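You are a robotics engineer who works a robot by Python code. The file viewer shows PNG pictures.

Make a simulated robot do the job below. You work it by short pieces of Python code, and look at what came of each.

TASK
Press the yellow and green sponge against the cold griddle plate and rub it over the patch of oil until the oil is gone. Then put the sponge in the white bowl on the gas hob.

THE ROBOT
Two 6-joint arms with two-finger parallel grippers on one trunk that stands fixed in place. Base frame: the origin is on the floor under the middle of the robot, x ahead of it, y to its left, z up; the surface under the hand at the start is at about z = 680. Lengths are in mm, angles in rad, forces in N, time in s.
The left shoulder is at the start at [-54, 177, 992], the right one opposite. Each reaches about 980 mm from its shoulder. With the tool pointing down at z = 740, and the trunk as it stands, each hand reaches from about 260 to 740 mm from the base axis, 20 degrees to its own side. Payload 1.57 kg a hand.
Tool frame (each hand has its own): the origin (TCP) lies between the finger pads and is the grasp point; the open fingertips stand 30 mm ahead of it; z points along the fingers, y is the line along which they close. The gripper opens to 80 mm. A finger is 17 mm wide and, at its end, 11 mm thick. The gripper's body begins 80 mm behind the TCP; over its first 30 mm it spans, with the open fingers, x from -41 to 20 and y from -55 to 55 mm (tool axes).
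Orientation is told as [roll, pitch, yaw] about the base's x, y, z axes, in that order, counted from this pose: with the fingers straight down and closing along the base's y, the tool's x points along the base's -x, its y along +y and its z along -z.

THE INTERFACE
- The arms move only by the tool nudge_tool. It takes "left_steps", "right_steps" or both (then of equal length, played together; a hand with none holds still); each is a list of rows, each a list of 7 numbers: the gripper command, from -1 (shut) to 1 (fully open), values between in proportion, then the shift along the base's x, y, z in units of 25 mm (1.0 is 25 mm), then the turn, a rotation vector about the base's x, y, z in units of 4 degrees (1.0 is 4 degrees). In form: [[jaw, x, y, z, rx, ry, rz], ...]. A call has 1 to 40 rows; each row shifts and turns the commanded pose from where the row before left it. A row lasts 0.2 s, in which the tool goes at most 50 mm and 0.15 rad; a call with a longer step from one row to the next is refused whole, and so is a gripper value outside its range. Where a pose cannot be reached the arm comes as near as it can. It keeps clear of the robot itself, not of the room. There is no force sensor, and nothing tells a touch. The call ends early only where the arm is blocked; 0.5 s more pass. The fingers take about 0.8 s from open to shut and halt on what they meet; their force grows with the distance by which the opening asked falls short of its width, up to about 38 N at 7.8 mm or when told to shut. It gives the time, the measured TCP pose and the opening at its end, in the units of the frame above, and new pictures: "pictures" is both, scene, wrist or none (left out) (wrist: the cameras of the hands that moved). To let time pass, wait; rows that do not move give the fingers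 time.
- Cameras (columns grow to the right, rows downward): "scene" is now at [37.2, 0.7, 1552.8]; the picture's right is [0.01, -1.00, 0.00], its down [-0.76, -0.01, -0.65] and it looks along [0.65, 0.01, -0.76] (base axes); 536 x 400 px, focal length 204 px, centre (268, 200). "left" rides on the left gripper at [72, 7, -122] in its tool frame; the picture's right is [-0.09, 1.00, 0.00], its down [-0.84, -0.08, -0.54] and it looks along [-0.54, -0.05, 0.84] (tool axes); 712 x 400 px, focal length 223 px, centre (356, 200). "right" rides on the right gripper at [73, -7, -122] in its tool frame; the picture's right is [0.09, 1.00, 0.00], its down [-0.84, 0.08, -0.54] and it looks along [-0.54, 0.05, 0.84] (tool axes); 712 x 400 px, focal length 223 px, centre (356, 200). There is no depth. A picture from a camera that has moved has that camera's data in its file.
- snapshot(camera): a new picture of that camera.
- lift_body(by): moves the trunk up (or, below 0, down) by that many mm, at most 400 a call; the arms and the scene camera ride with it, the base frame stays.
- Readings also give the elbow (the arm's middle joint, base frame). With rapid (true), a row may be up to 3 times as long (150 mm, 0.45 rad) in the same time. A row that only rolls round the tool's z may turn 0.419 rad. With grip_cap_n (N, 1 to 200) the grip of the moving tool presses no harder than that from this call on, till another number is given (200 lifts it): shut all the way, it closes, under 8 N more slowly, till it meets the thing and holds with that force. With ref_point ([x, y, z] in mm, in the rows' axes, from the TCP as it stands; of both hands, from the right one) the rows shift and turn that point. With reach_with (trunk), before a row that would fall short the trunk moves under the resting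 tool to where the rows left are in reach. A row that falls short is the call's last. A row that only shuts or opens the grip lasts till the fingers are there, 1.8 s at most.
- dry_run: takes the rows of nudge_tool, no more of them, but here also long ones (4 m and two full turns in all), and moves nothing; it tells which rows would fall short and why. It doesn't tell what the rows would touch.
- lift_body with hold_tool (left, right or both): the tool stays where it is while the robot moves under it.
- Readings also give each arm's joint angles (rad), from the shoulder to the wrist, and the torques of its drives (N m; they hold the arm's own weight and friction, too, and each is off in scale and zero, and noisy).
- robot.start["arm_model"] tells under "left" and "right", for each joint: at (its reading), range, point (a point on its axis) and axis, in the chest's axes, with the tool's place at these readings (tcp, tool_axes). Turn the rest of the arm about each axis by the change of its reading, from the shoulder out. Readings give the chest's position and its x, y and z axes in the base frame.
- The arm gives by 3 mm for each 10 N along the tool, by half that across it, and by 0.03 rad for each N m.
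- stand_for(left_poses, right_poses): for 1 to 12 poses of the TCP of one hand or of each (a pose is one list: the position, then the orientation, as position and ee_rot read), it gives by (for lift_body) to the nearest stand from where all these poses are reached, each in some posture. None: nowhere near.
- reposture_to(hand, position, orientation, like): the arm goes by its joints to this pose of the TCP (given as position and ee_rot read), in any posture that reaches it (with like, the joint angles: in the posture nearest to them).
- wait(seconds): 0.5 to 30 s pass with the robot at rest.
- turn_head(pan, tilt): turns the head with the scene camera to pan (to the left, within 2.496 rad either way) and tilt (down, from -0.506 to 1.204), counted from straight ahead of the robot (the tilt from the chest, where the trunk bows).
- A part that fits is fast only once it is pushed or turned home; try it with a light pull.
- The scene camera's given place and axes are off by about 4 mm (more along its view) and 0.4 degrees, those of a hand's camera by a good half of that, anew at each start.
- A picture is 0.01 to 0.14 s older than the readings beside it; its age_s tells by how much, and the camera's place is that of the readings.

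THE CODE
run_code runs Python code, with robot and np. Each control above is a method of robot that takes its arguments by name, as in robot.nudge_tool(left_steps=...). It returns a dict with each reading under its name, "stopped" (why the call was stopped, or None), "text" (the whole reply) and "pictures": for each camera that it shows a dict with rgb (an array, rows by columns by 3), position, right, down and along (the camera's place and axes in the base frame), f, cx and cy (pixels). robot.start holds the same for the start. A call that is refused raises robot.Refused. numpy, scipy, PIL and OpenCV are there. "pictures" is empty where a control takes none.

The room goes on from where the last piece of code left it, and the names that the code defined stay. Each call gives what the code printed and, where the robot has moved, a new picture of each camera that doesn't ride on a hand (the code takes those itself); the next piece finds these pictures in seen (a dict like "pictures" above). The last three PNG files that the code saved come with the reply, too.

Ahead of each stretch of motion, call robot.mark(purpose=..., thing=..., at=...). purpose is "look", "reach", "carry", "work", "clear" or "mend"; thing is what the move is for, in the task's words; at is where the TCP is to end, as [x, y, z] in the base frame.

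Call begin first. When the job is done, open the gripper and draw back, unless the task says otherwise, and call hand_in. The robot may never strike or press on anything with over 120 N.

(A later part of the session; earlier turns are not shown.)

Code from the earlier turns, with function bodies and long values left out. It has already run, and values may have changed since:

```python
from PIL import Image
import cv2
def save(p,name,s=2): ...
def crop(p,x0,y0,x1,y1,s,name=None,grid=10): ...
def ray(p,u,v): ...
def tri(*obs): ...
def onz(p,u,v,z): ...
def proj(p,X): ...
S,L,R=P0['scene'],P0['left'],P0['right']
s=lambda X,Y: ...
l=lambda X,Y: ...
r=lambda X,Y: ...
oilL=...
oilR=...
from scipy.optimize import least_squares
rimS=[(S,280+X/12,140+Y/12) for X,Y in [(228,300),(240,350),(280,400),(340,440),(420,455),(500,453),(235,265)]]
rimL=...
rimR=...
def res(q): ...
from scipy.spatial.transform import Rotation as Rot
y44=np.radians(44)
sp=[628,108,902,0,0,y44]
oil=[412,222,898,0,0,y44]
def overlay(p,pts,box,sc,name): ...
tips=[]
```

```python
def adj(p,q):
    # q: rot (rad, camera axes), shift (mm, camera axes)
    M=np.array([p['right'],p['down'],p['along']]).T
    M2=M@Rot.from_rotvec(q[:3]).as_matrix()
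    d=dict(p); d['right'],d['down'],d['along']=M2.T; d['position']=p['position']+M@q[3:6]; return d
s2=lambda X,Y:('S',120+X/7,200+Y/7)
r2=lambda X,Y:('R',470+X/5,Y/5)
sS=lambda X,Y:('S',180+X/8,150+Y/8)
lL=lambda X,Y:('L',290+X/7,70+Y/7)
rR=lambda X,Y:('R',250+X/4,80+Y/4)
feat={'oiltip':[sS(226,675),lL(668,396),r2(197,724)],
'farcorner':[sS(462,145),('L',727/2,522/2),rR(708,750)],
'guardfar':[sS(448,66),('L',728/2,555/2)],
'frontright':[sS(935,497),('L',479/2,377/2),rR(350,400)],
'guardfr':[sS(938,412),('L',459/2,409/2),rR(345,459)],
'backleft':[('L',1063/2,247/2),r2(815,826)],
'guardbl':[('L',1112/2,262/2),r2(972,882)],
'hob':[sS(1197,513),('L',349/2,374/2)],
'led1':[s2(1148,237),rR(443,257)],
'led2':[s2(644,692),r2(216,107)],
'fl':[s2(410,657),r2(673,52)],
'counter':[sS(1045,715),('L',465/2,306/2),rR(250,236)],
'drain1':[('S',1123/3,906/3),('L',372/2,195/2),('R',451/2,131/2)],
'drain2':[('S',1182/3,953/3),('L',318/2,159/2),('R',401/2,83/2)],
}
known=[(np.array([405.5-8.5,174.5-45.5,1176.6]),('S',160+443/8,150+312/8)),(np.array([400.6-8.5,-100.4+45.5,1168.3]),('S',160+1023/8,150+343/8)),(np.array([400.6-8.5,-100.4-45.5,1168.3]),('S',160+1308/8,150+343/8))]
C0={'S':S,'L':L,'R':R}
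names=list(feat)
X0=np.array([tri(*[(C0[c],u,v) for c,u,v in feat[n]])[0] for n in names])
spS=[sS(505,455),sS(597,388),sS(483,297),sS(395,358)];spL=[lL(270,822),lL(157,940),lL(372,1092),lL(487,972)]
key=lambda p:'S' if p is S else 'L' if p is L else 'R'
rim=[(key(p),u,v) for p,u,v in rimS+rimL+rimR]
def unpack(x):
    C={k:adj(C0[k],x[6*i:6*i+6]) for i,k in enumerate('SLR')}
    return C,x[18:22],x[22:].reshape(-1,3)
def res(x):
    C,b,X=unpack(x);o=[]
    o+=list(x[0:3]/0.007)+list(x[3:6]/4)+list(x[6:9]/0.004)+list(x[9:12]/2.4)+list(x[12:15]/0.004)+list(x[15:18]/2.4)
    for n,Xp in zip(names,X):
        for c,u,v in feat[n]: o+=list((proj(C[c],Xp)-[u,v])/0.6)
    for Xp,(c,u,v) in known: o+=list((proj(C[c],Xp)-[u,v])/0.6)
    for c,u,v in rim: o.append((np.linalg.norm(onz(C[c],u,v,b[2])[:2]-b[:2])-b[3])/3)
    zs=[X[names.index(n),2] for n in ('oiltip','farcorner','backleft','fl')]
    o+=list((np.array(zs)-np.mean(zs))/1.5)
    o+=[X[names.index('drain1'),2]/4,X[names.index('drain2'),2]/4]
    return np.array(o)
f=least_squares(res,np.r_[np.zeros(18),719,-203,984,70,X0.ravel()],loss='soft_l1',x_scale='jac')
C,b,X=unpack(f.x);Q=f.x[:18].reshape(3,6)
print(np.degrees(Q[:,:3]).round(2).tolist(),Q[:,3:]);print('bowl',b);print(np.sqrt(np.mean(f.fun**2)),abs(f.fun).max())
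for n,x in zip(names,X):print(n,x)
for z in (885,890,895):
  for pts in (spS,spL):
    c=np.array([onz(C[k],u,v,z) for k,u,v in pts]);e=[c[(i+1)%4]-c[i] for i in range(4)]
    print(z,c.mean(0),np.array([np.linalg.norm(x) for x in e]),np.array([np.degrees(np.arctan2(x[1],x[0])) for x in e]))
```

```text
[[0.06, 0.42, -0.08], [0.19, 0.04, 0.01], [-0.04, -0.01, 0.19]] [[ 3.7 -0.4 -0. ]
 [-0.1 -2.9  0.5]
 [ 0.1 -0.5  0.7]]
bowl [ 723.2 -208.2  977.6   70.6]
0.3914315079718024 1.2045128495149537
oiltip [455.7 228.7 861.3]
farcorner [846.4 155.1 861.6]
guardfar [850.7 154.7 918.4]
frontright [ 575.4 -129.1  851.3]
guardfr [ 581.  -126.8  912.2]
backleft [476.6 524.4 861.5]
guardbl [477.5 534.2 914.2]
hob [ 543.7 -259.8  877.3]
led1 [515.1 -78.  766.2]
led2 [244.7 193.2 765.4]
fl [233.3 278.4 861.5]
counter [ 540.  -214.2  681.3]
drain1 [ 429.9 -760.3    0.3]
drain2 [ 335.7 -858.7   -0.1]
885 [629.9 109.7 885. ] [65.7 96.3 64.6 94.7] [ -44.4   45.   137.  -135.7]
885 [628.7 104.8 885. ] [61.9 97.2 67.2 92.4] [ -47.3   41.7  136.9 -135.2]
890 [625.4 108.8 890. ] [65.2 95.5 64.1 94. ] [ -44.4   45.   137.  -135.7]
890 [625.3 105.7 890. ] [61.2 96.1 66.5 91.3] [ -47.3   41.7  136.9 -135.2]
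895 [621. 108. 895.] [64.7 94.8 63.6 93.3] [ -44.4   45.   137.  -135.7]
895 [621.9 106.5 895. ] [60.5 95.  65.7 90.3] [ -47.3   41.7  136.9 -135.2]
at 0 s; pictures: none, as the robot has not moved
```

```python
def ori(tilt,yaw): return Rot.from_euler('xyz',[0,-np.radians(tilt),np.radians(yaw)])
cmd={h:[np.array(robot.start[h+'_position'],float),Rot.from_euler('xyz',robot.start[h+'_ee_rot'])] for h in ('left','right')}
def rows_from(p,Rm,poses,jaw):
    out=[]
    for i,(q,Rq) in enumerate(poses):
        j=jaw[i] if hasattr(jaw,'__len__') else jaw
        out.append([float(j)]+list(map(float,(np.array(q)-p)/25))+list(map(float,np.degrees((Rq*Rm.inv()).as_rotvec())/4)))
        p,Rm=np.array(q,float),Rq
    return out
ease=lambda t:t*t*(3-2*t)
def seg(p0,R0,p1,R1,n,e=ease):
    rv=(R1*R0.inv()).as_rotvec()
    return [(np.array(p0)+(np.array(p1)-p0)*e(i/n),Rot.from_rotvec(rv*e(i/n))*R0) for i in range(1,n+1)]
def show(r_):
    for k in ('stopped','t','right_position','right_ee_rot','right_finger_gap','right_joint angles','right_joint torques','right_elbow','left_position','chest position'):
        print(k,r_.get(k))
def go(right=None,jaw=1,left=None,**kw):
    a={}
    if right: a['right_steps']=rows_from(*cmd['right'],right,jaw)
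    if left: a['left_steps']=rows_from(*cmd['left'],left,1)
    r_=robot.nudge_tool(**a,**kw)
    if right: cmd['right']=[np.array(right[-1][0],float),right[-1][1]]
    if left: cmd['left']=[np.array(left[-1][0],float),left[-1][1]]
    show(r_); print('cmd',cmd['right'][0],cmd['right'][1].as_euler('xyz').round(3).tolist())
    return r_
Rg=ori(30,44); ax=Rg.apply([0,0,-1.])
G=np.array([617,99.4,899.]); pre=G-75*ax
pr=seg(*cmd['right'],pre,Rg,12); pl=seg(*cmd['left'],[370,380,1206.6],cmd['left'][1],12)
print(robot.dry_run(right_steps=rows_from(*cmd['right'],pr,1),left_steps=rows_from(*cmd['left'],pl,1))['text'])
# the whole job, coarse
way=[(pre,Rg),(G,Rg),(G+[0,0,25],Rg),(np.array([440,170,920.]),Rg),(np.array([440,170,896.]),Rg),(np.array([350,245,896.]),Rg),(np.array([400,275,896.]),Rg),(np.array([500,100,1030.]),Rg),(np.array([712,-208,1030.]),ori(32,0)),(np.array([712,-208,965.]),ori(30,0)),(np.array([660,-208,1060.]),ori(30,0))]
print(robot.dry_run(right_steps=rows_from(*cmd['right'],way,1),left_steps=rows_from(*cmd['left'],[pl[-1]]*len(way),1))['text'])
```

```text
every row is in reach
every row is in reach
at 0 s; pictures: scene
```

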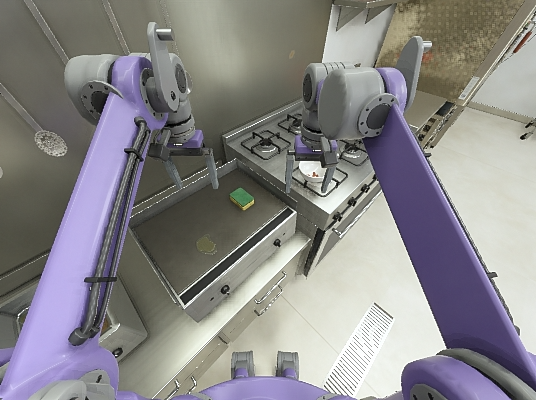

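```python
robot.mark(purpose='reach',thing='yellow and green sponge',at=G.tolist())
r1=go(right=pr,left=pl,jaw=1,pictures='both')
P1=r1['pictures']
save(P1['right'],'a.png');save(P1['left'],'b.png');save(P1['scene'],'c.png')
```

```text
stopped None
t 2.9
right_position [592.5, 73.6, 963.3]
right_ee_rot [0.001, -0.522, 0.767]
right_finger_gap 80.0
right_joint angles [-0.312, 0.469, 0.0, 1.78, 0.222, 0.976, -0.552]
right_joint torques [-1.47, -20.2, -0.28, -11.49, 0.11, -0.52, -0.1]
right_elbow [136.5, -130.9, 1274.8]
left_position [369.7, 378.0, 1207.2]
chest position [-83.4, 0.9, 995.8]
cmd [590.   73.4 964. ] [-0.0, -0.524, 0.768]
at 3 s; pictures: scene, a.png, b.png, c.png
```

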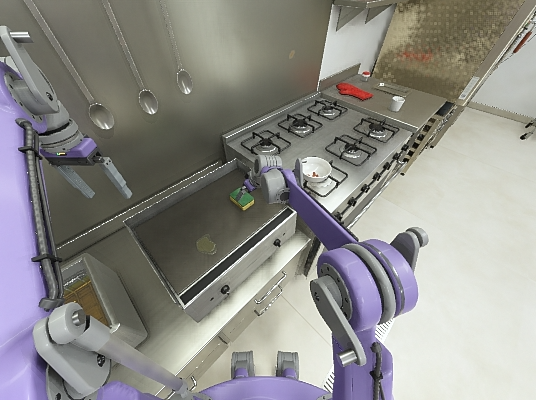

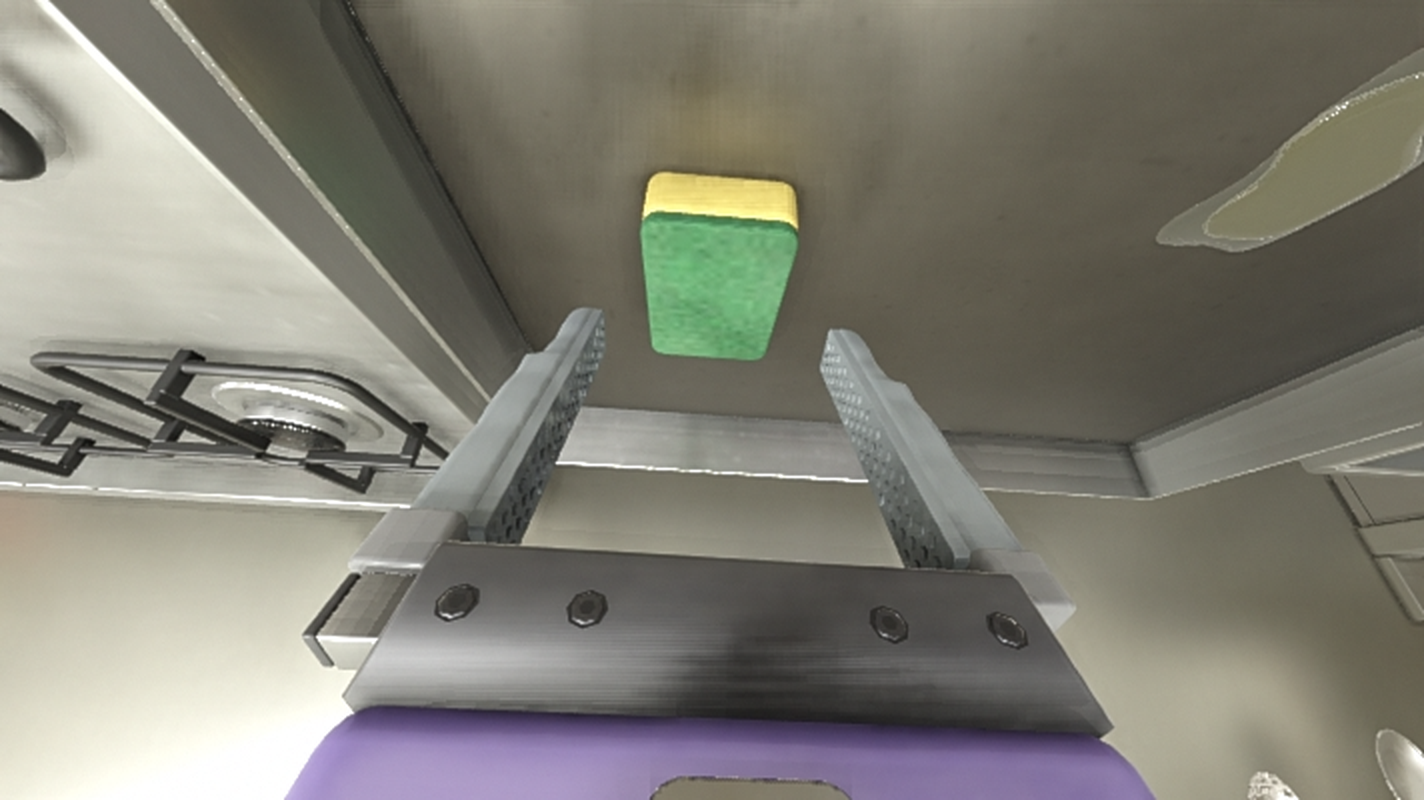

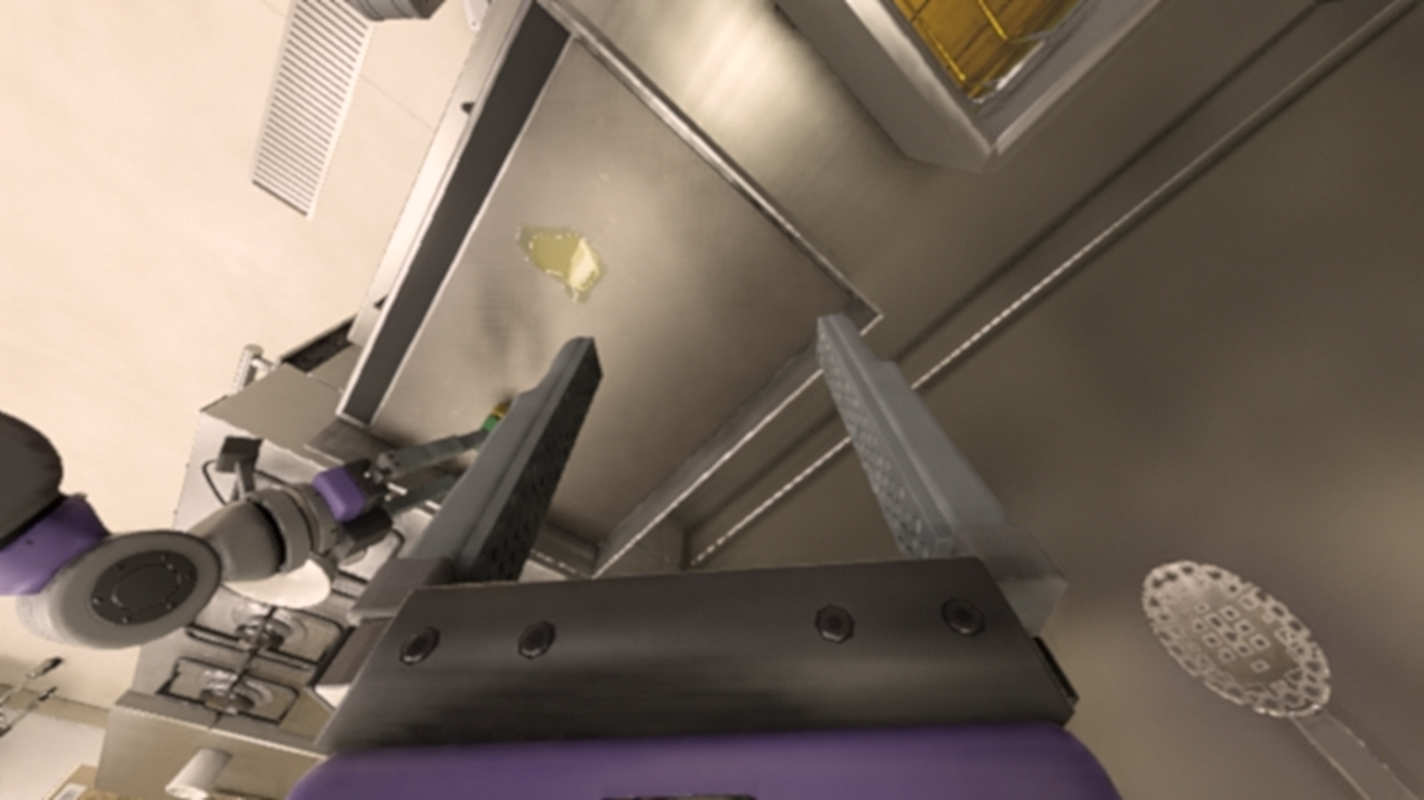

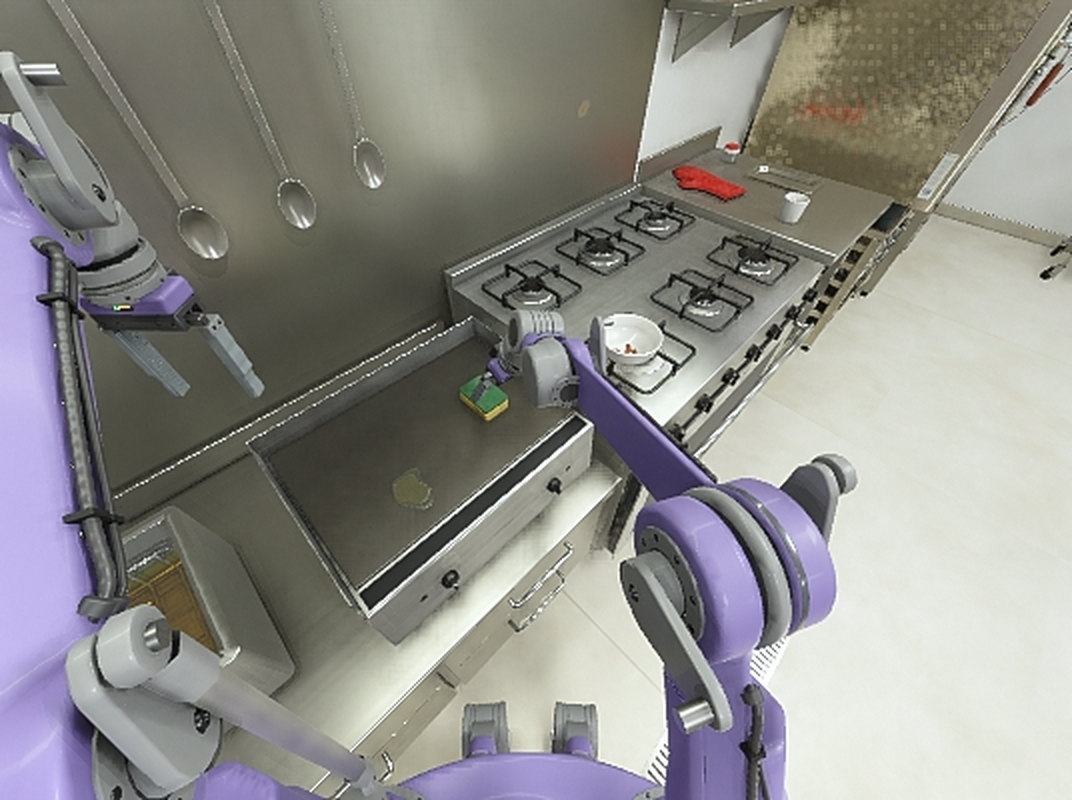

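```python
rr=robot.snapshot(camera='right'); R1=adj(rr['pictures']['right'],Q[2]); print(rr['text']); print(R1['position'],P1['right']['position'])
crop(R1,305,75,415,190,9,'a.png')
S1=adj(seen['scene'],Q[0])
crop(S1,285,140,355,205,12,'b.png')
```

```text
taken
[ 508.6  -17.6 1030.8] [ 508.3  -18.  1031.6]
at 3 s; pictures: a.png, b.png
```

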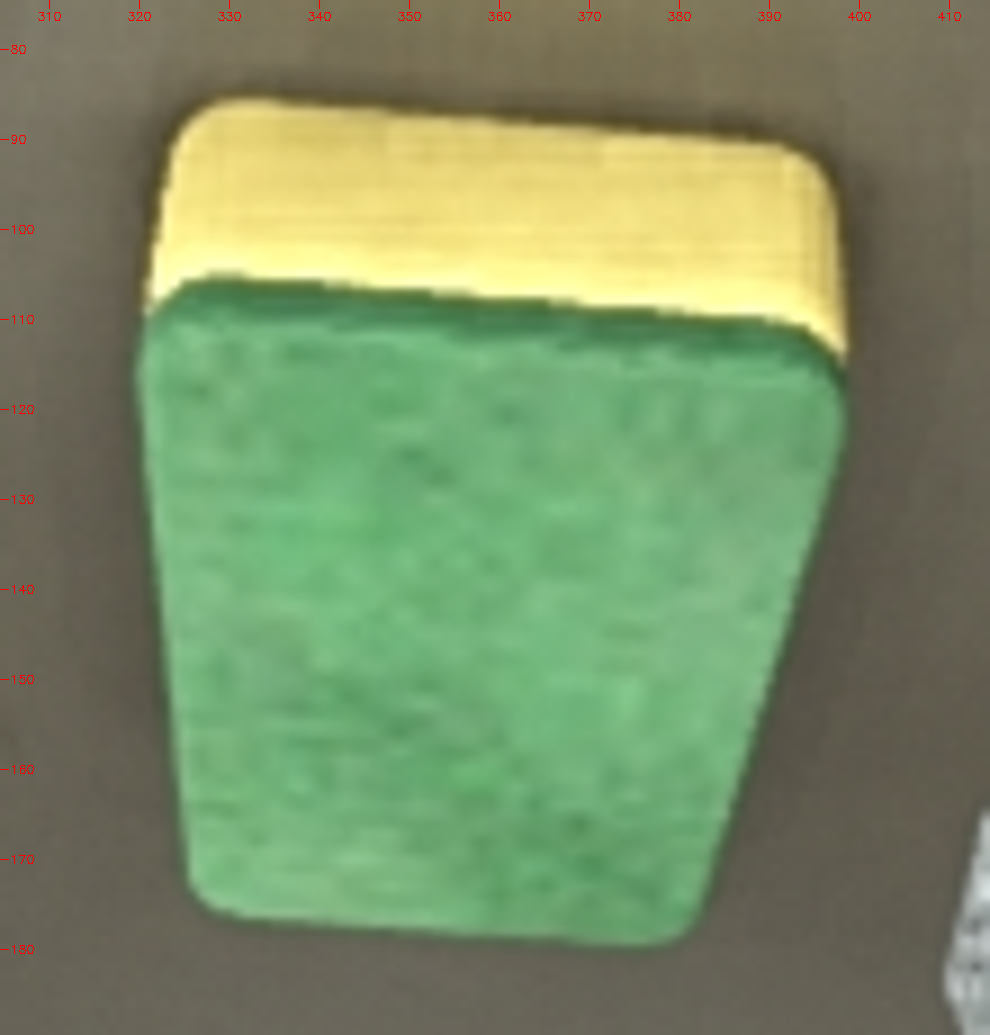

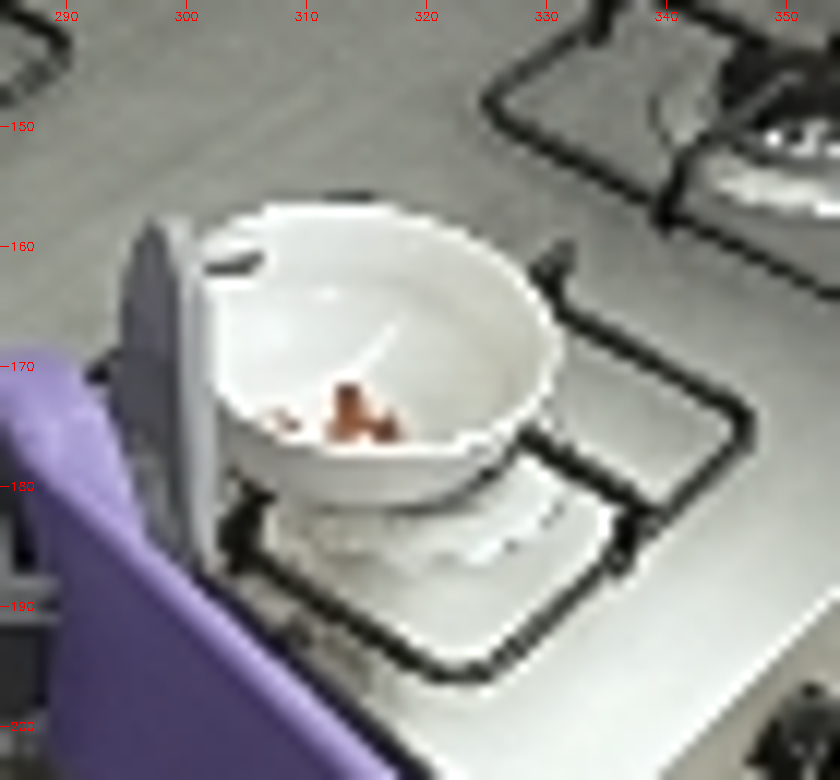

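```python
q=lambda X,Y:(R1,305+X/9,75+Y/9)
nv=np.array([np.cos(y44),np.sin(y44),0]);tv=np.array([-np.sin(y44),np.cos(y44),0])
def nt(X): return np.array([X@nv,X@tv])
print('bottom near edge',nt(onz(*q(260,99),861.5)),nt(onz(*q(760,141),861.5)))
for z in (886,889,892):
    print(z,'near',nt(onz(*q(260,312),z)),nt(onz(*q(740,362),z)),'far',nt(onz(*q(260,917),z)),nt(onz(*q(640,944),z)))
    print('   sides',nt(onz(*q(138,390),z)),nt(onz(*q(187,860),z)),nt(onz(*q(842,450),z)),nt(onz(*q(706,880),z)))
print('G',nt(G),'tcp',nt(np.array(r1['right_position'])), 'est',nt(np.array([625,107,0.])))
print('oil tip',tri((R1,1157/2,238/2),(C['L'],*lL(668,396)[1:]),(C['R'],*r2(197,724)[1:])))
print('backleft',tri((R1,1131/2,445/2),(C['L'],1063/2,247/2),(C['R'],*r2(815,826)[1:])))
```

```text
bottom near edge [ 477.4 -382.4] [ 476.5 -335.5]
886 near [ 480.4 -380.3] [ 480.8 -337. ] far [ 579.  -381.2] [ 578.1 -330.6]
   sides [ 490.6 -391.7] [ 567.1 -390.4] [ 489.9 -325.4] [ 562.1 -324.7]
889 near [ 477.7 -380. ] [ 478.2 -337.6] far [ 574.4 -380.9] [ 573.5 -331.3]
   sides [ 487.8 -391.2] [ 562.7 -389.9] [ 487.1 -326.3] [ 557.8 -325.6]
892 near [ 475.1 -379.7] [ 475.6 -338.2] far [ 569.7 -380.6] [ 568.8 -332. ]
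   sides [ 485.  -390.6] [ 558.3 -389.4] [ 484.3 -327.1] [ 553.5 -326.4]
G [ 512.9 -357.1] tcp [ 477.3 -358.6] est [ 523.9 -357.2]
oil tip (array([457.1, 230. , 858.1]), [0.8, 1.0, 1.1])
backleft (array([477.6, 525.8, 860.4]), [1.4, 0.9, 0.6])
at 3 s; pictures: none, as the robot has not moved
```

```python
G=514.3*nv-358.3*tv+[0,0,899]
cmd['right'][0]=np.array(r1['right_position'])*0.6+cmd['right'][0]*0.4
Rg=ori(30,44.3)
robot.mark(purpose='reach',thing='yellow and green sponge',at=G.tolist())
ps=seg(*cmd['right'],G,Rg,6)
r2_=go(right=ps+[ps[-1]],jaw=[1]*6+[-1],pictures='both')
save(r2_['pictures']['right'],'a.png')
```

```text
stopped None
t 7.3
right_position [618.6, 99.2, 901.9]
right_ee_rot [0.002, -0.533, 0.775]
right_finger_gap 16.0
right_joint angles [-0.333, 0.634, 0.0, 1.874, 0.22, 0.963, -0.538]
right_joint torques [-0.86, -21.22, -0.32, -8.77, -0.2, 0.3, -0.11]
right_elbow [172.4, -110.1, 1241.4]
left_position [369.2, 377.7, 1207.3]
chest position [-83.8, 0.9, 995.7]
cmd [618.9  99.5 899. ] [-0.0, -0.524, 0.773]
at 7 s; pictures: scene, a.png
```

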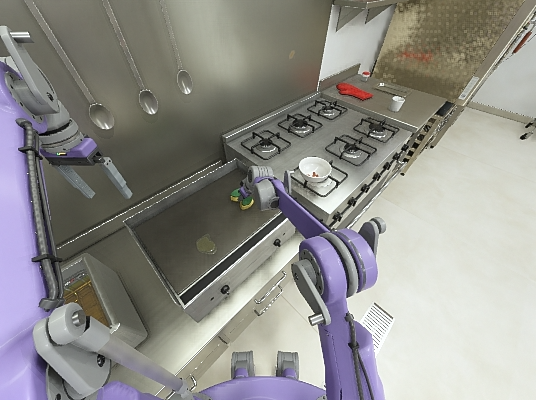

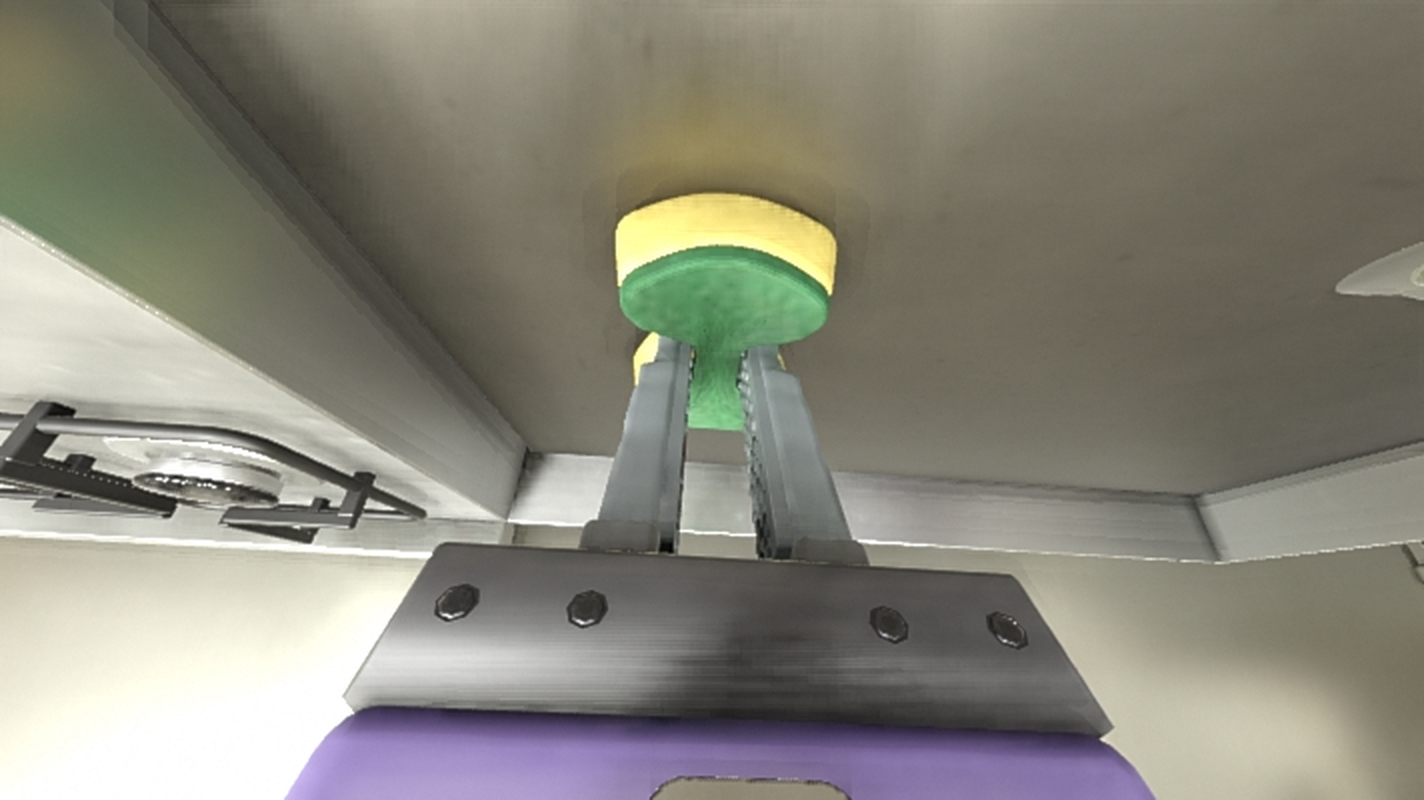

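```python
ZP=861.0
oR=np.array([nt(onz(C['R'],*rR(*p)[1:],ZP)) for p in oilR]);oL=np.array([nt(onz(C['L'],*lL(*p)[1:],ZP)) for p in oilL])
print(oR.min(0),oR.max(0),oL.min(0),oL.max(0))
print('front edge',nt(np.array([233.3,278.4,0])),nt(onz(C['R'],*rR(415,450)[1:],ZP)),'back left',nt(np.array([476.6,524.4,0])),'far',nt(np.array([846.4,155.1,0])))
def W(n,t,z): return n*nv+t*tv+np.array([0,0,z])
def ortho(p,n0=340,n1=600,t0=-260,t1=40,s=3,z=ZP):
    ns=np.arange(n1,n0,-1/s);ts=np.arange(t1,t0,-1/s)
    T,N=np.meshgrid(ts,ns);X=N[...,None]*nv+T[...,None]*tv+np.array([0,0,z])-p['position']
    zz=X@p['along'];u=p['cx']+p['f']*(X@p['right'])/zz-0.5;v=p['cy']+p['f']*(X@p['down'])/zz-0.5
    u[zz<=0]=-10
    a=cv2.remap(np.ascontiguousarray(p['rgb']),u.astype('f4'),v.astype('f4'),cv2.INTER_CUBIC)
    for n in range(n0+20,n1,20): cv2.putText(a,str(n),(0,int((n1-n)*s)+4),0,0.4,(255,0,0),1)
    for t in range(t0+20,t1,20): cv2.putText(a,str(t),(int((t1-t)*s)-14,12),0,0.4,(255,0,0),1)
    return a
Image.fromarray(np.hstack([ortho(C['R'],s=2),ortho(adj(P1['left'],Q[1]),s=2)])).save('a.png')
R2=adj(robot.snapshot(camera='right')['pictures']['right'],Q[2])
crop(R2,290,80,440,230,6,'b.png')
```

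```text
[ 399.9 -154.9] [491.6 -91.9] [ 398.7 -154.8] [489.4 -91.1]
front edge [361.2  38.2] [ 372.1 -481.8] back left [707.1  46.1] far [ 716.6 -476.4]
at 7 s; pictures: a.png, b.png
```

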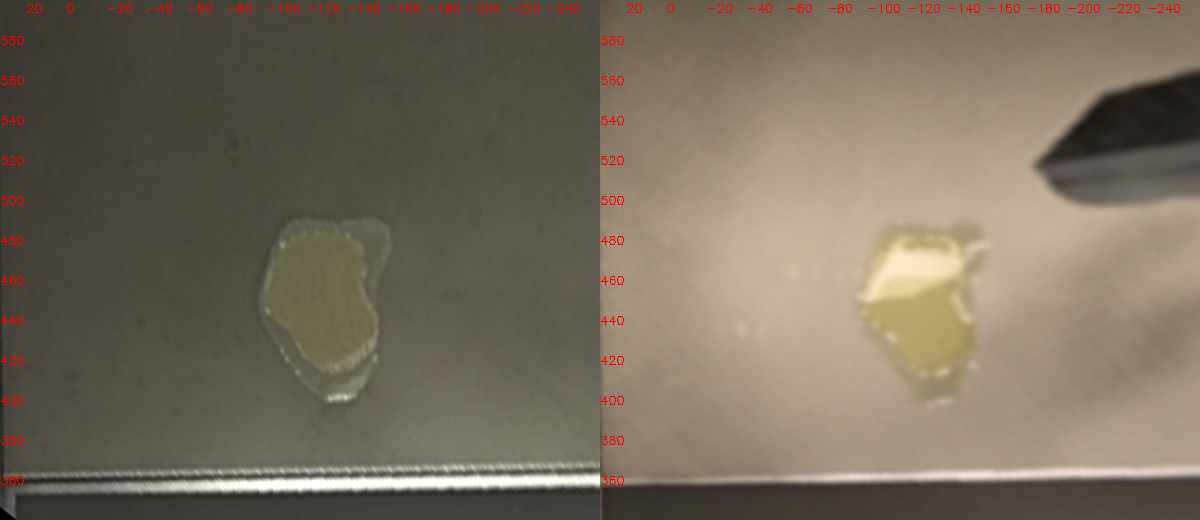

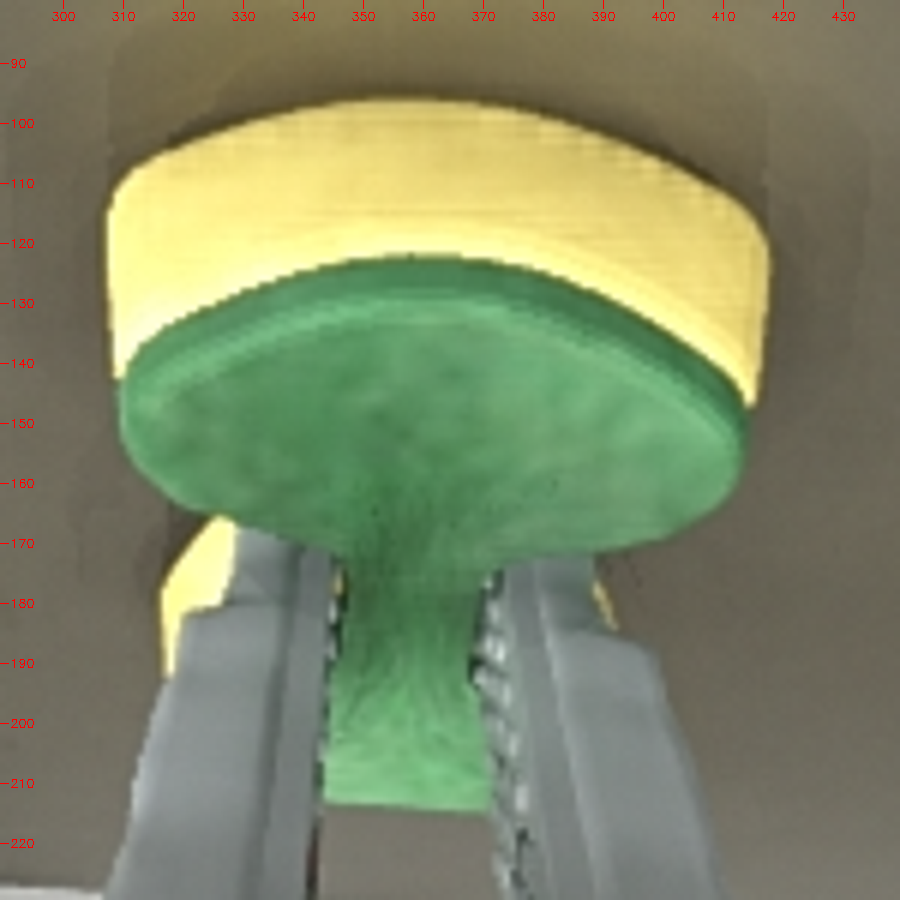

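```python
A=W(436,-200,912)
robot.mark(purpose='carry',thing='yellow and green sponge to the patch of oil',at=A.tolist())
p0=cmd['right'][0].copy(); n=9; ps=[]
def bez(P,t):
    P=[np.array(p,float) for p in P]
    while len(P)>1: P=[a+(b-a)*t for a,b in zip(P[:-1],P[1:])]
    return P[0]
ps=[(bez([p0,p0+[0,0,45],A+[0,0,25],A],ease(i/n)),Rg) for i in range(1,n+1)]
print([round(float(np.linalg.norm(b[0]-a[0])),1) for a,b in zip(ps[:-1],ps[1:])])
r3=go(right=ps,jaw=-1,pictures='both')
save(r3['pictures']['right'],'a.png')
L3=robot.snapshot(camera='left')['pictures']['left']; crop(L3,170,70,350,230,6,'b.png')
```

```text
[12.4, 24.1, 37.6, 43.6, 37.3, 22.7, 9.3, 2.6]
stopped None
t 9.9
right_position [453.1, 158.0, 911.6]
right_ee_rot [0.001, -0.527, 0.773]
right_finger_gap 8.0
right_joint angles [-0.562, 0.318, 0.0, 2.087, 0.054, 0.937, -0.255]
right_joint torques [-0.65, -15.44, -0.32, -8.62, -0.04, -0.1, -0.13]
right_elbow [80.0, -119.4, 1301.0]
left_position [368.6, 378.8, 1208.2]
chest position [-83.8, 0.7, 995.7]
cmd [452.6 159.  912. ] [0.0, -0.524, 0.773]
at 12 s; pictures: scene, a.png, b.png
```

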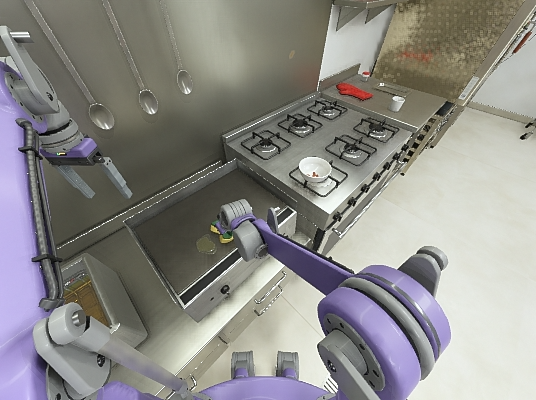

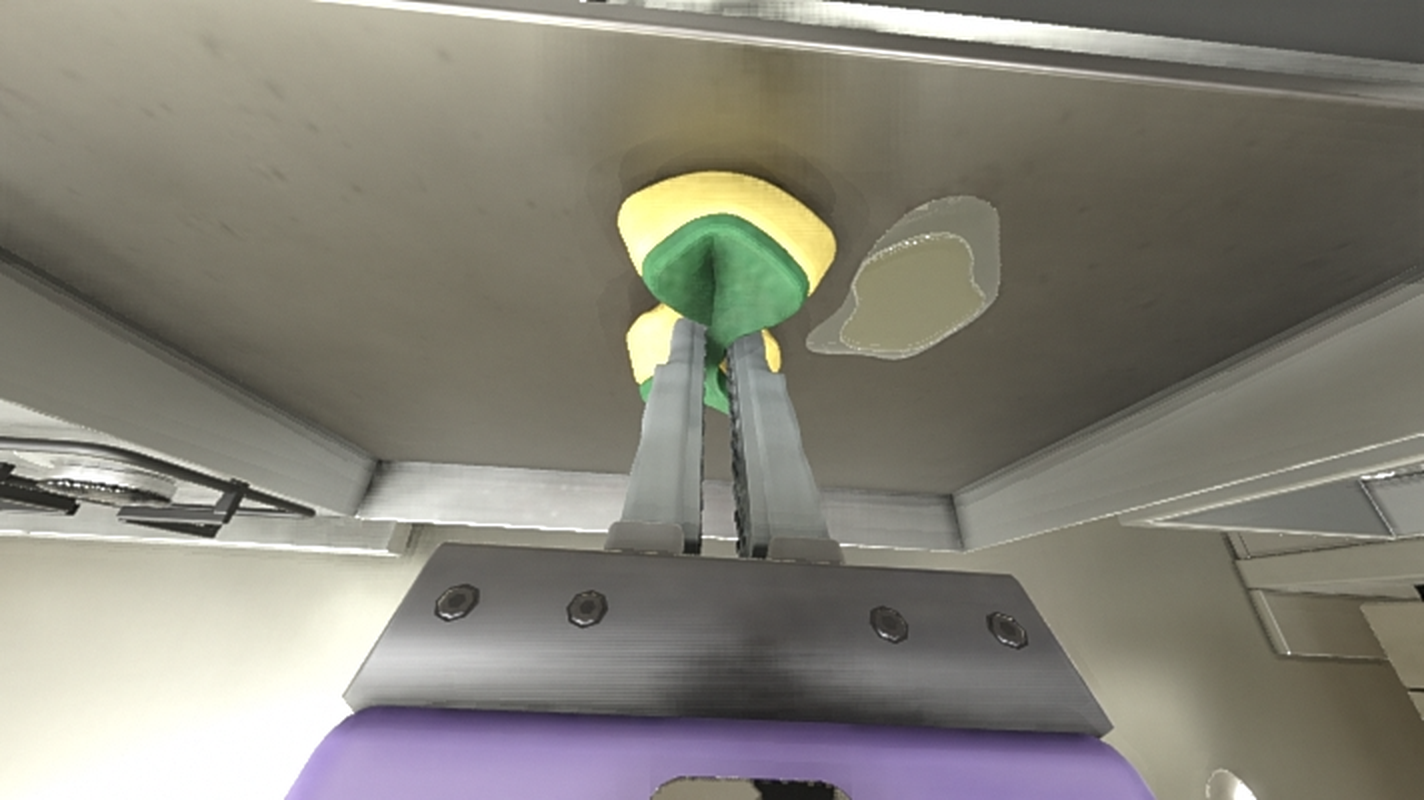

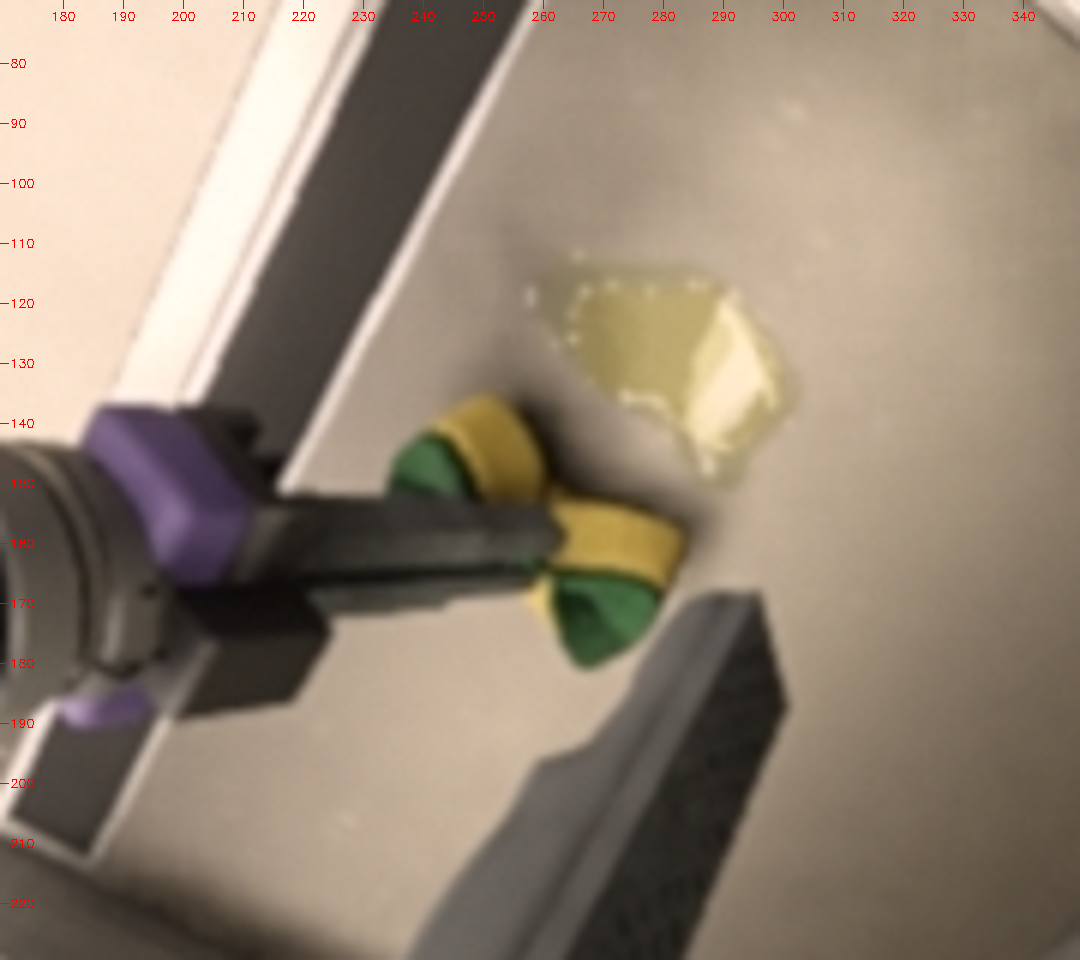

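```python
rr=robot.snapshot(camera='right'); print(rr.keys())
R3=adj(rr['pictures']['right'],Q[2])
Image.fromarray(np.hstack([crop(r3['pictures']['right'],290,70,440,230,4),crop(R3,290,70,440,230,4)])).save('a.png')
crop(seen['scene'],185,195,265,275,10,'b.png')
L3a=adj(L3,Q[1])
```

```text
dict_keys(['stopped', 'text', 'taken', 'pictures'])
at 12 s; pictures: a.png, b.png
```

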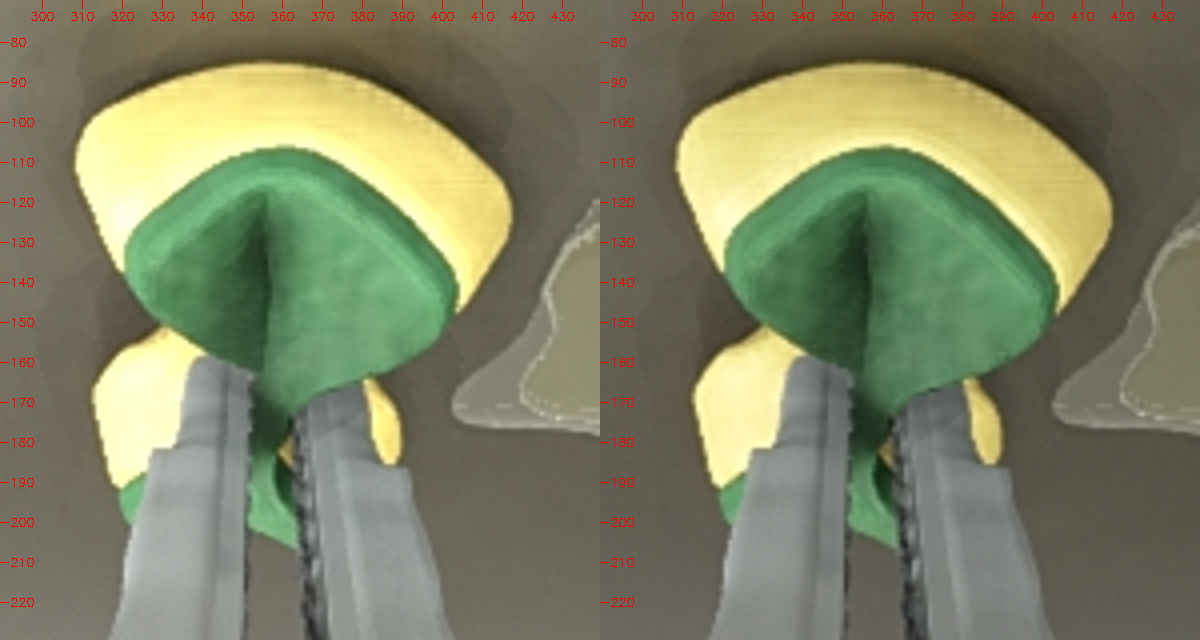

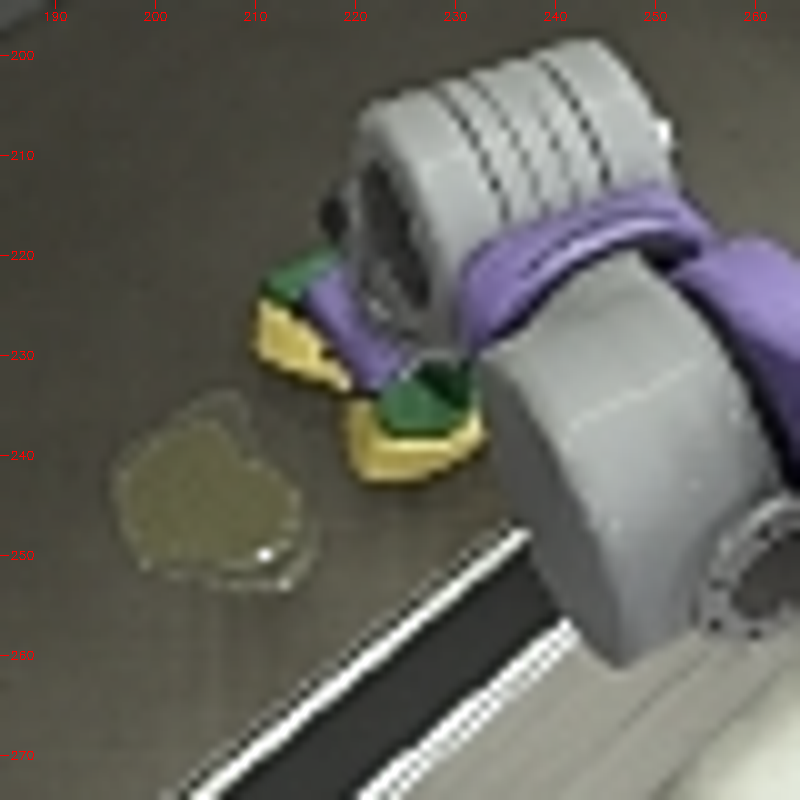

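```python
B=W(436,-197,899.5)
robot.mark(purpose='work',thing='press the sponge against the griddle plate',at=B.tolist())
r4=go(right=seg(*cmd['right'],B,Rg,3),jaw=-1,pictures='both')
crop(r4['pictures']['right'],250,40,520,260,4,'a.png')
L4=robot.snapshot(camera='left')['pictures']['left']; crop(L4,170,70,350,230,6,'b.png')
```

```text
stopped None
t 13.0
right_position [447.4, 160.8, 904.7]
right_ee_rot [0.001, -0.535, 0.773]
right_finger_gap 8.0
right_joint angles [-0.571, 0.326, 0.0, 2.117, 0.047, 0.929, -0.246]
right_joint torques [-1.02, -14.08, -0.29, -4.61, -0.42, 1.98, 0.0]
right_elbow [84.9, -118.7, 1301.2]
left_position [369.1, 378.8, 1208.1]
chest position [-83.8, -0.8, 996.8]
cmd [450.5 161.2 899.5] [0.0, -0.524, 0.773]
at 13 s; pictures: scene, a.png, b.png
```

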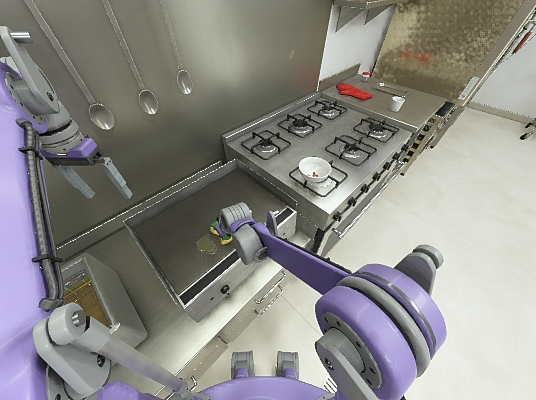

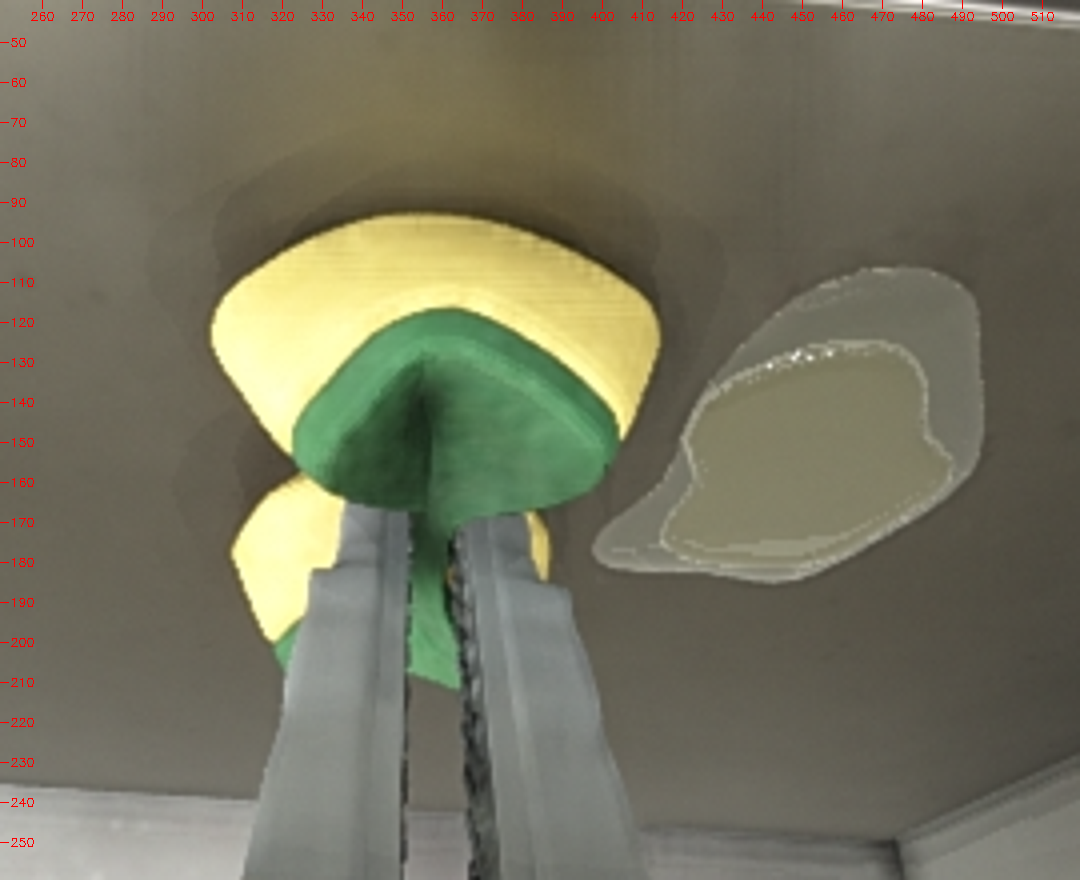

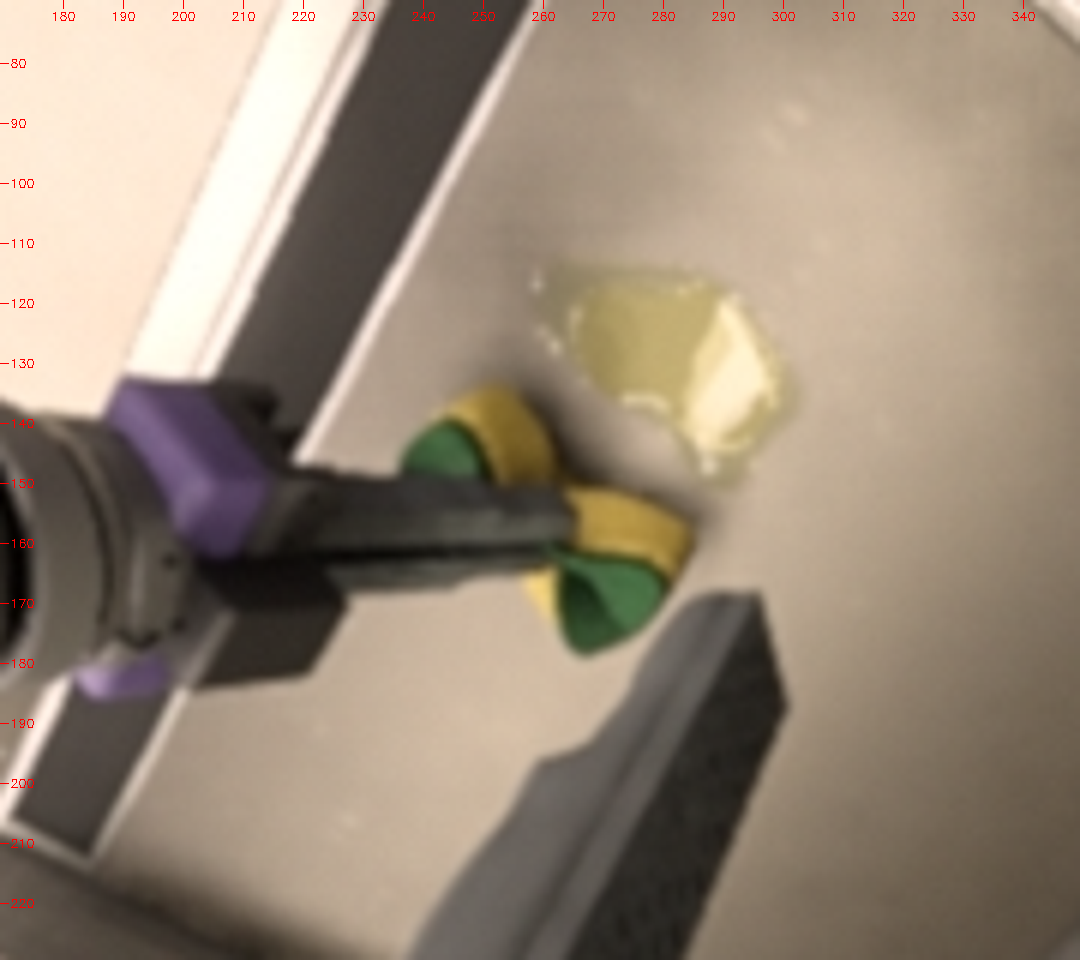

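```python
N=14
ps=[(W(436+14*np.sin(2*np.pi*i/N),-133-64*np.cos(2*np.pi*i/N),900.5),Rg) for i in range(1,N+1)]
robot.mark(purpose='work',thing='rub the sponge over the patch of oil',at=ps[-1][0].tolist())
r5=go(right=ps,jaw=-1,pictures='both')
crop(r5['pictures']['right'],250,20,620,260,3,'a.png')
L5=robot.snapshot(camera='left')['pictures']['left']; crop(L5,170,70,350,230,6,'b.png')
```

```text
stopped None
t 16.2
right_position [445.7, 162.6, 906.8]
right_ee_rot [0.017, -0.531, 0.768]
right_finger_gap 8.1
right_joint angles [-0.569, 0.323, 0.0, 2.11, 0.068, 0.939, -0.255]
right_joint torques [3.41, -11.86, -0.25, -6.5, -2.07, 0.31, -0.15]
right_elbow [81.1, -116.8, 1301.4]
left_position [368.3, 377.9, 1209.2]
chest position [-85.2, -0.6, 996.1]
cmd [450.5 161.2 900.5] [0.0, -0.524, 0.773]
at 16 s; pictures: scene, a.png, b.png
```

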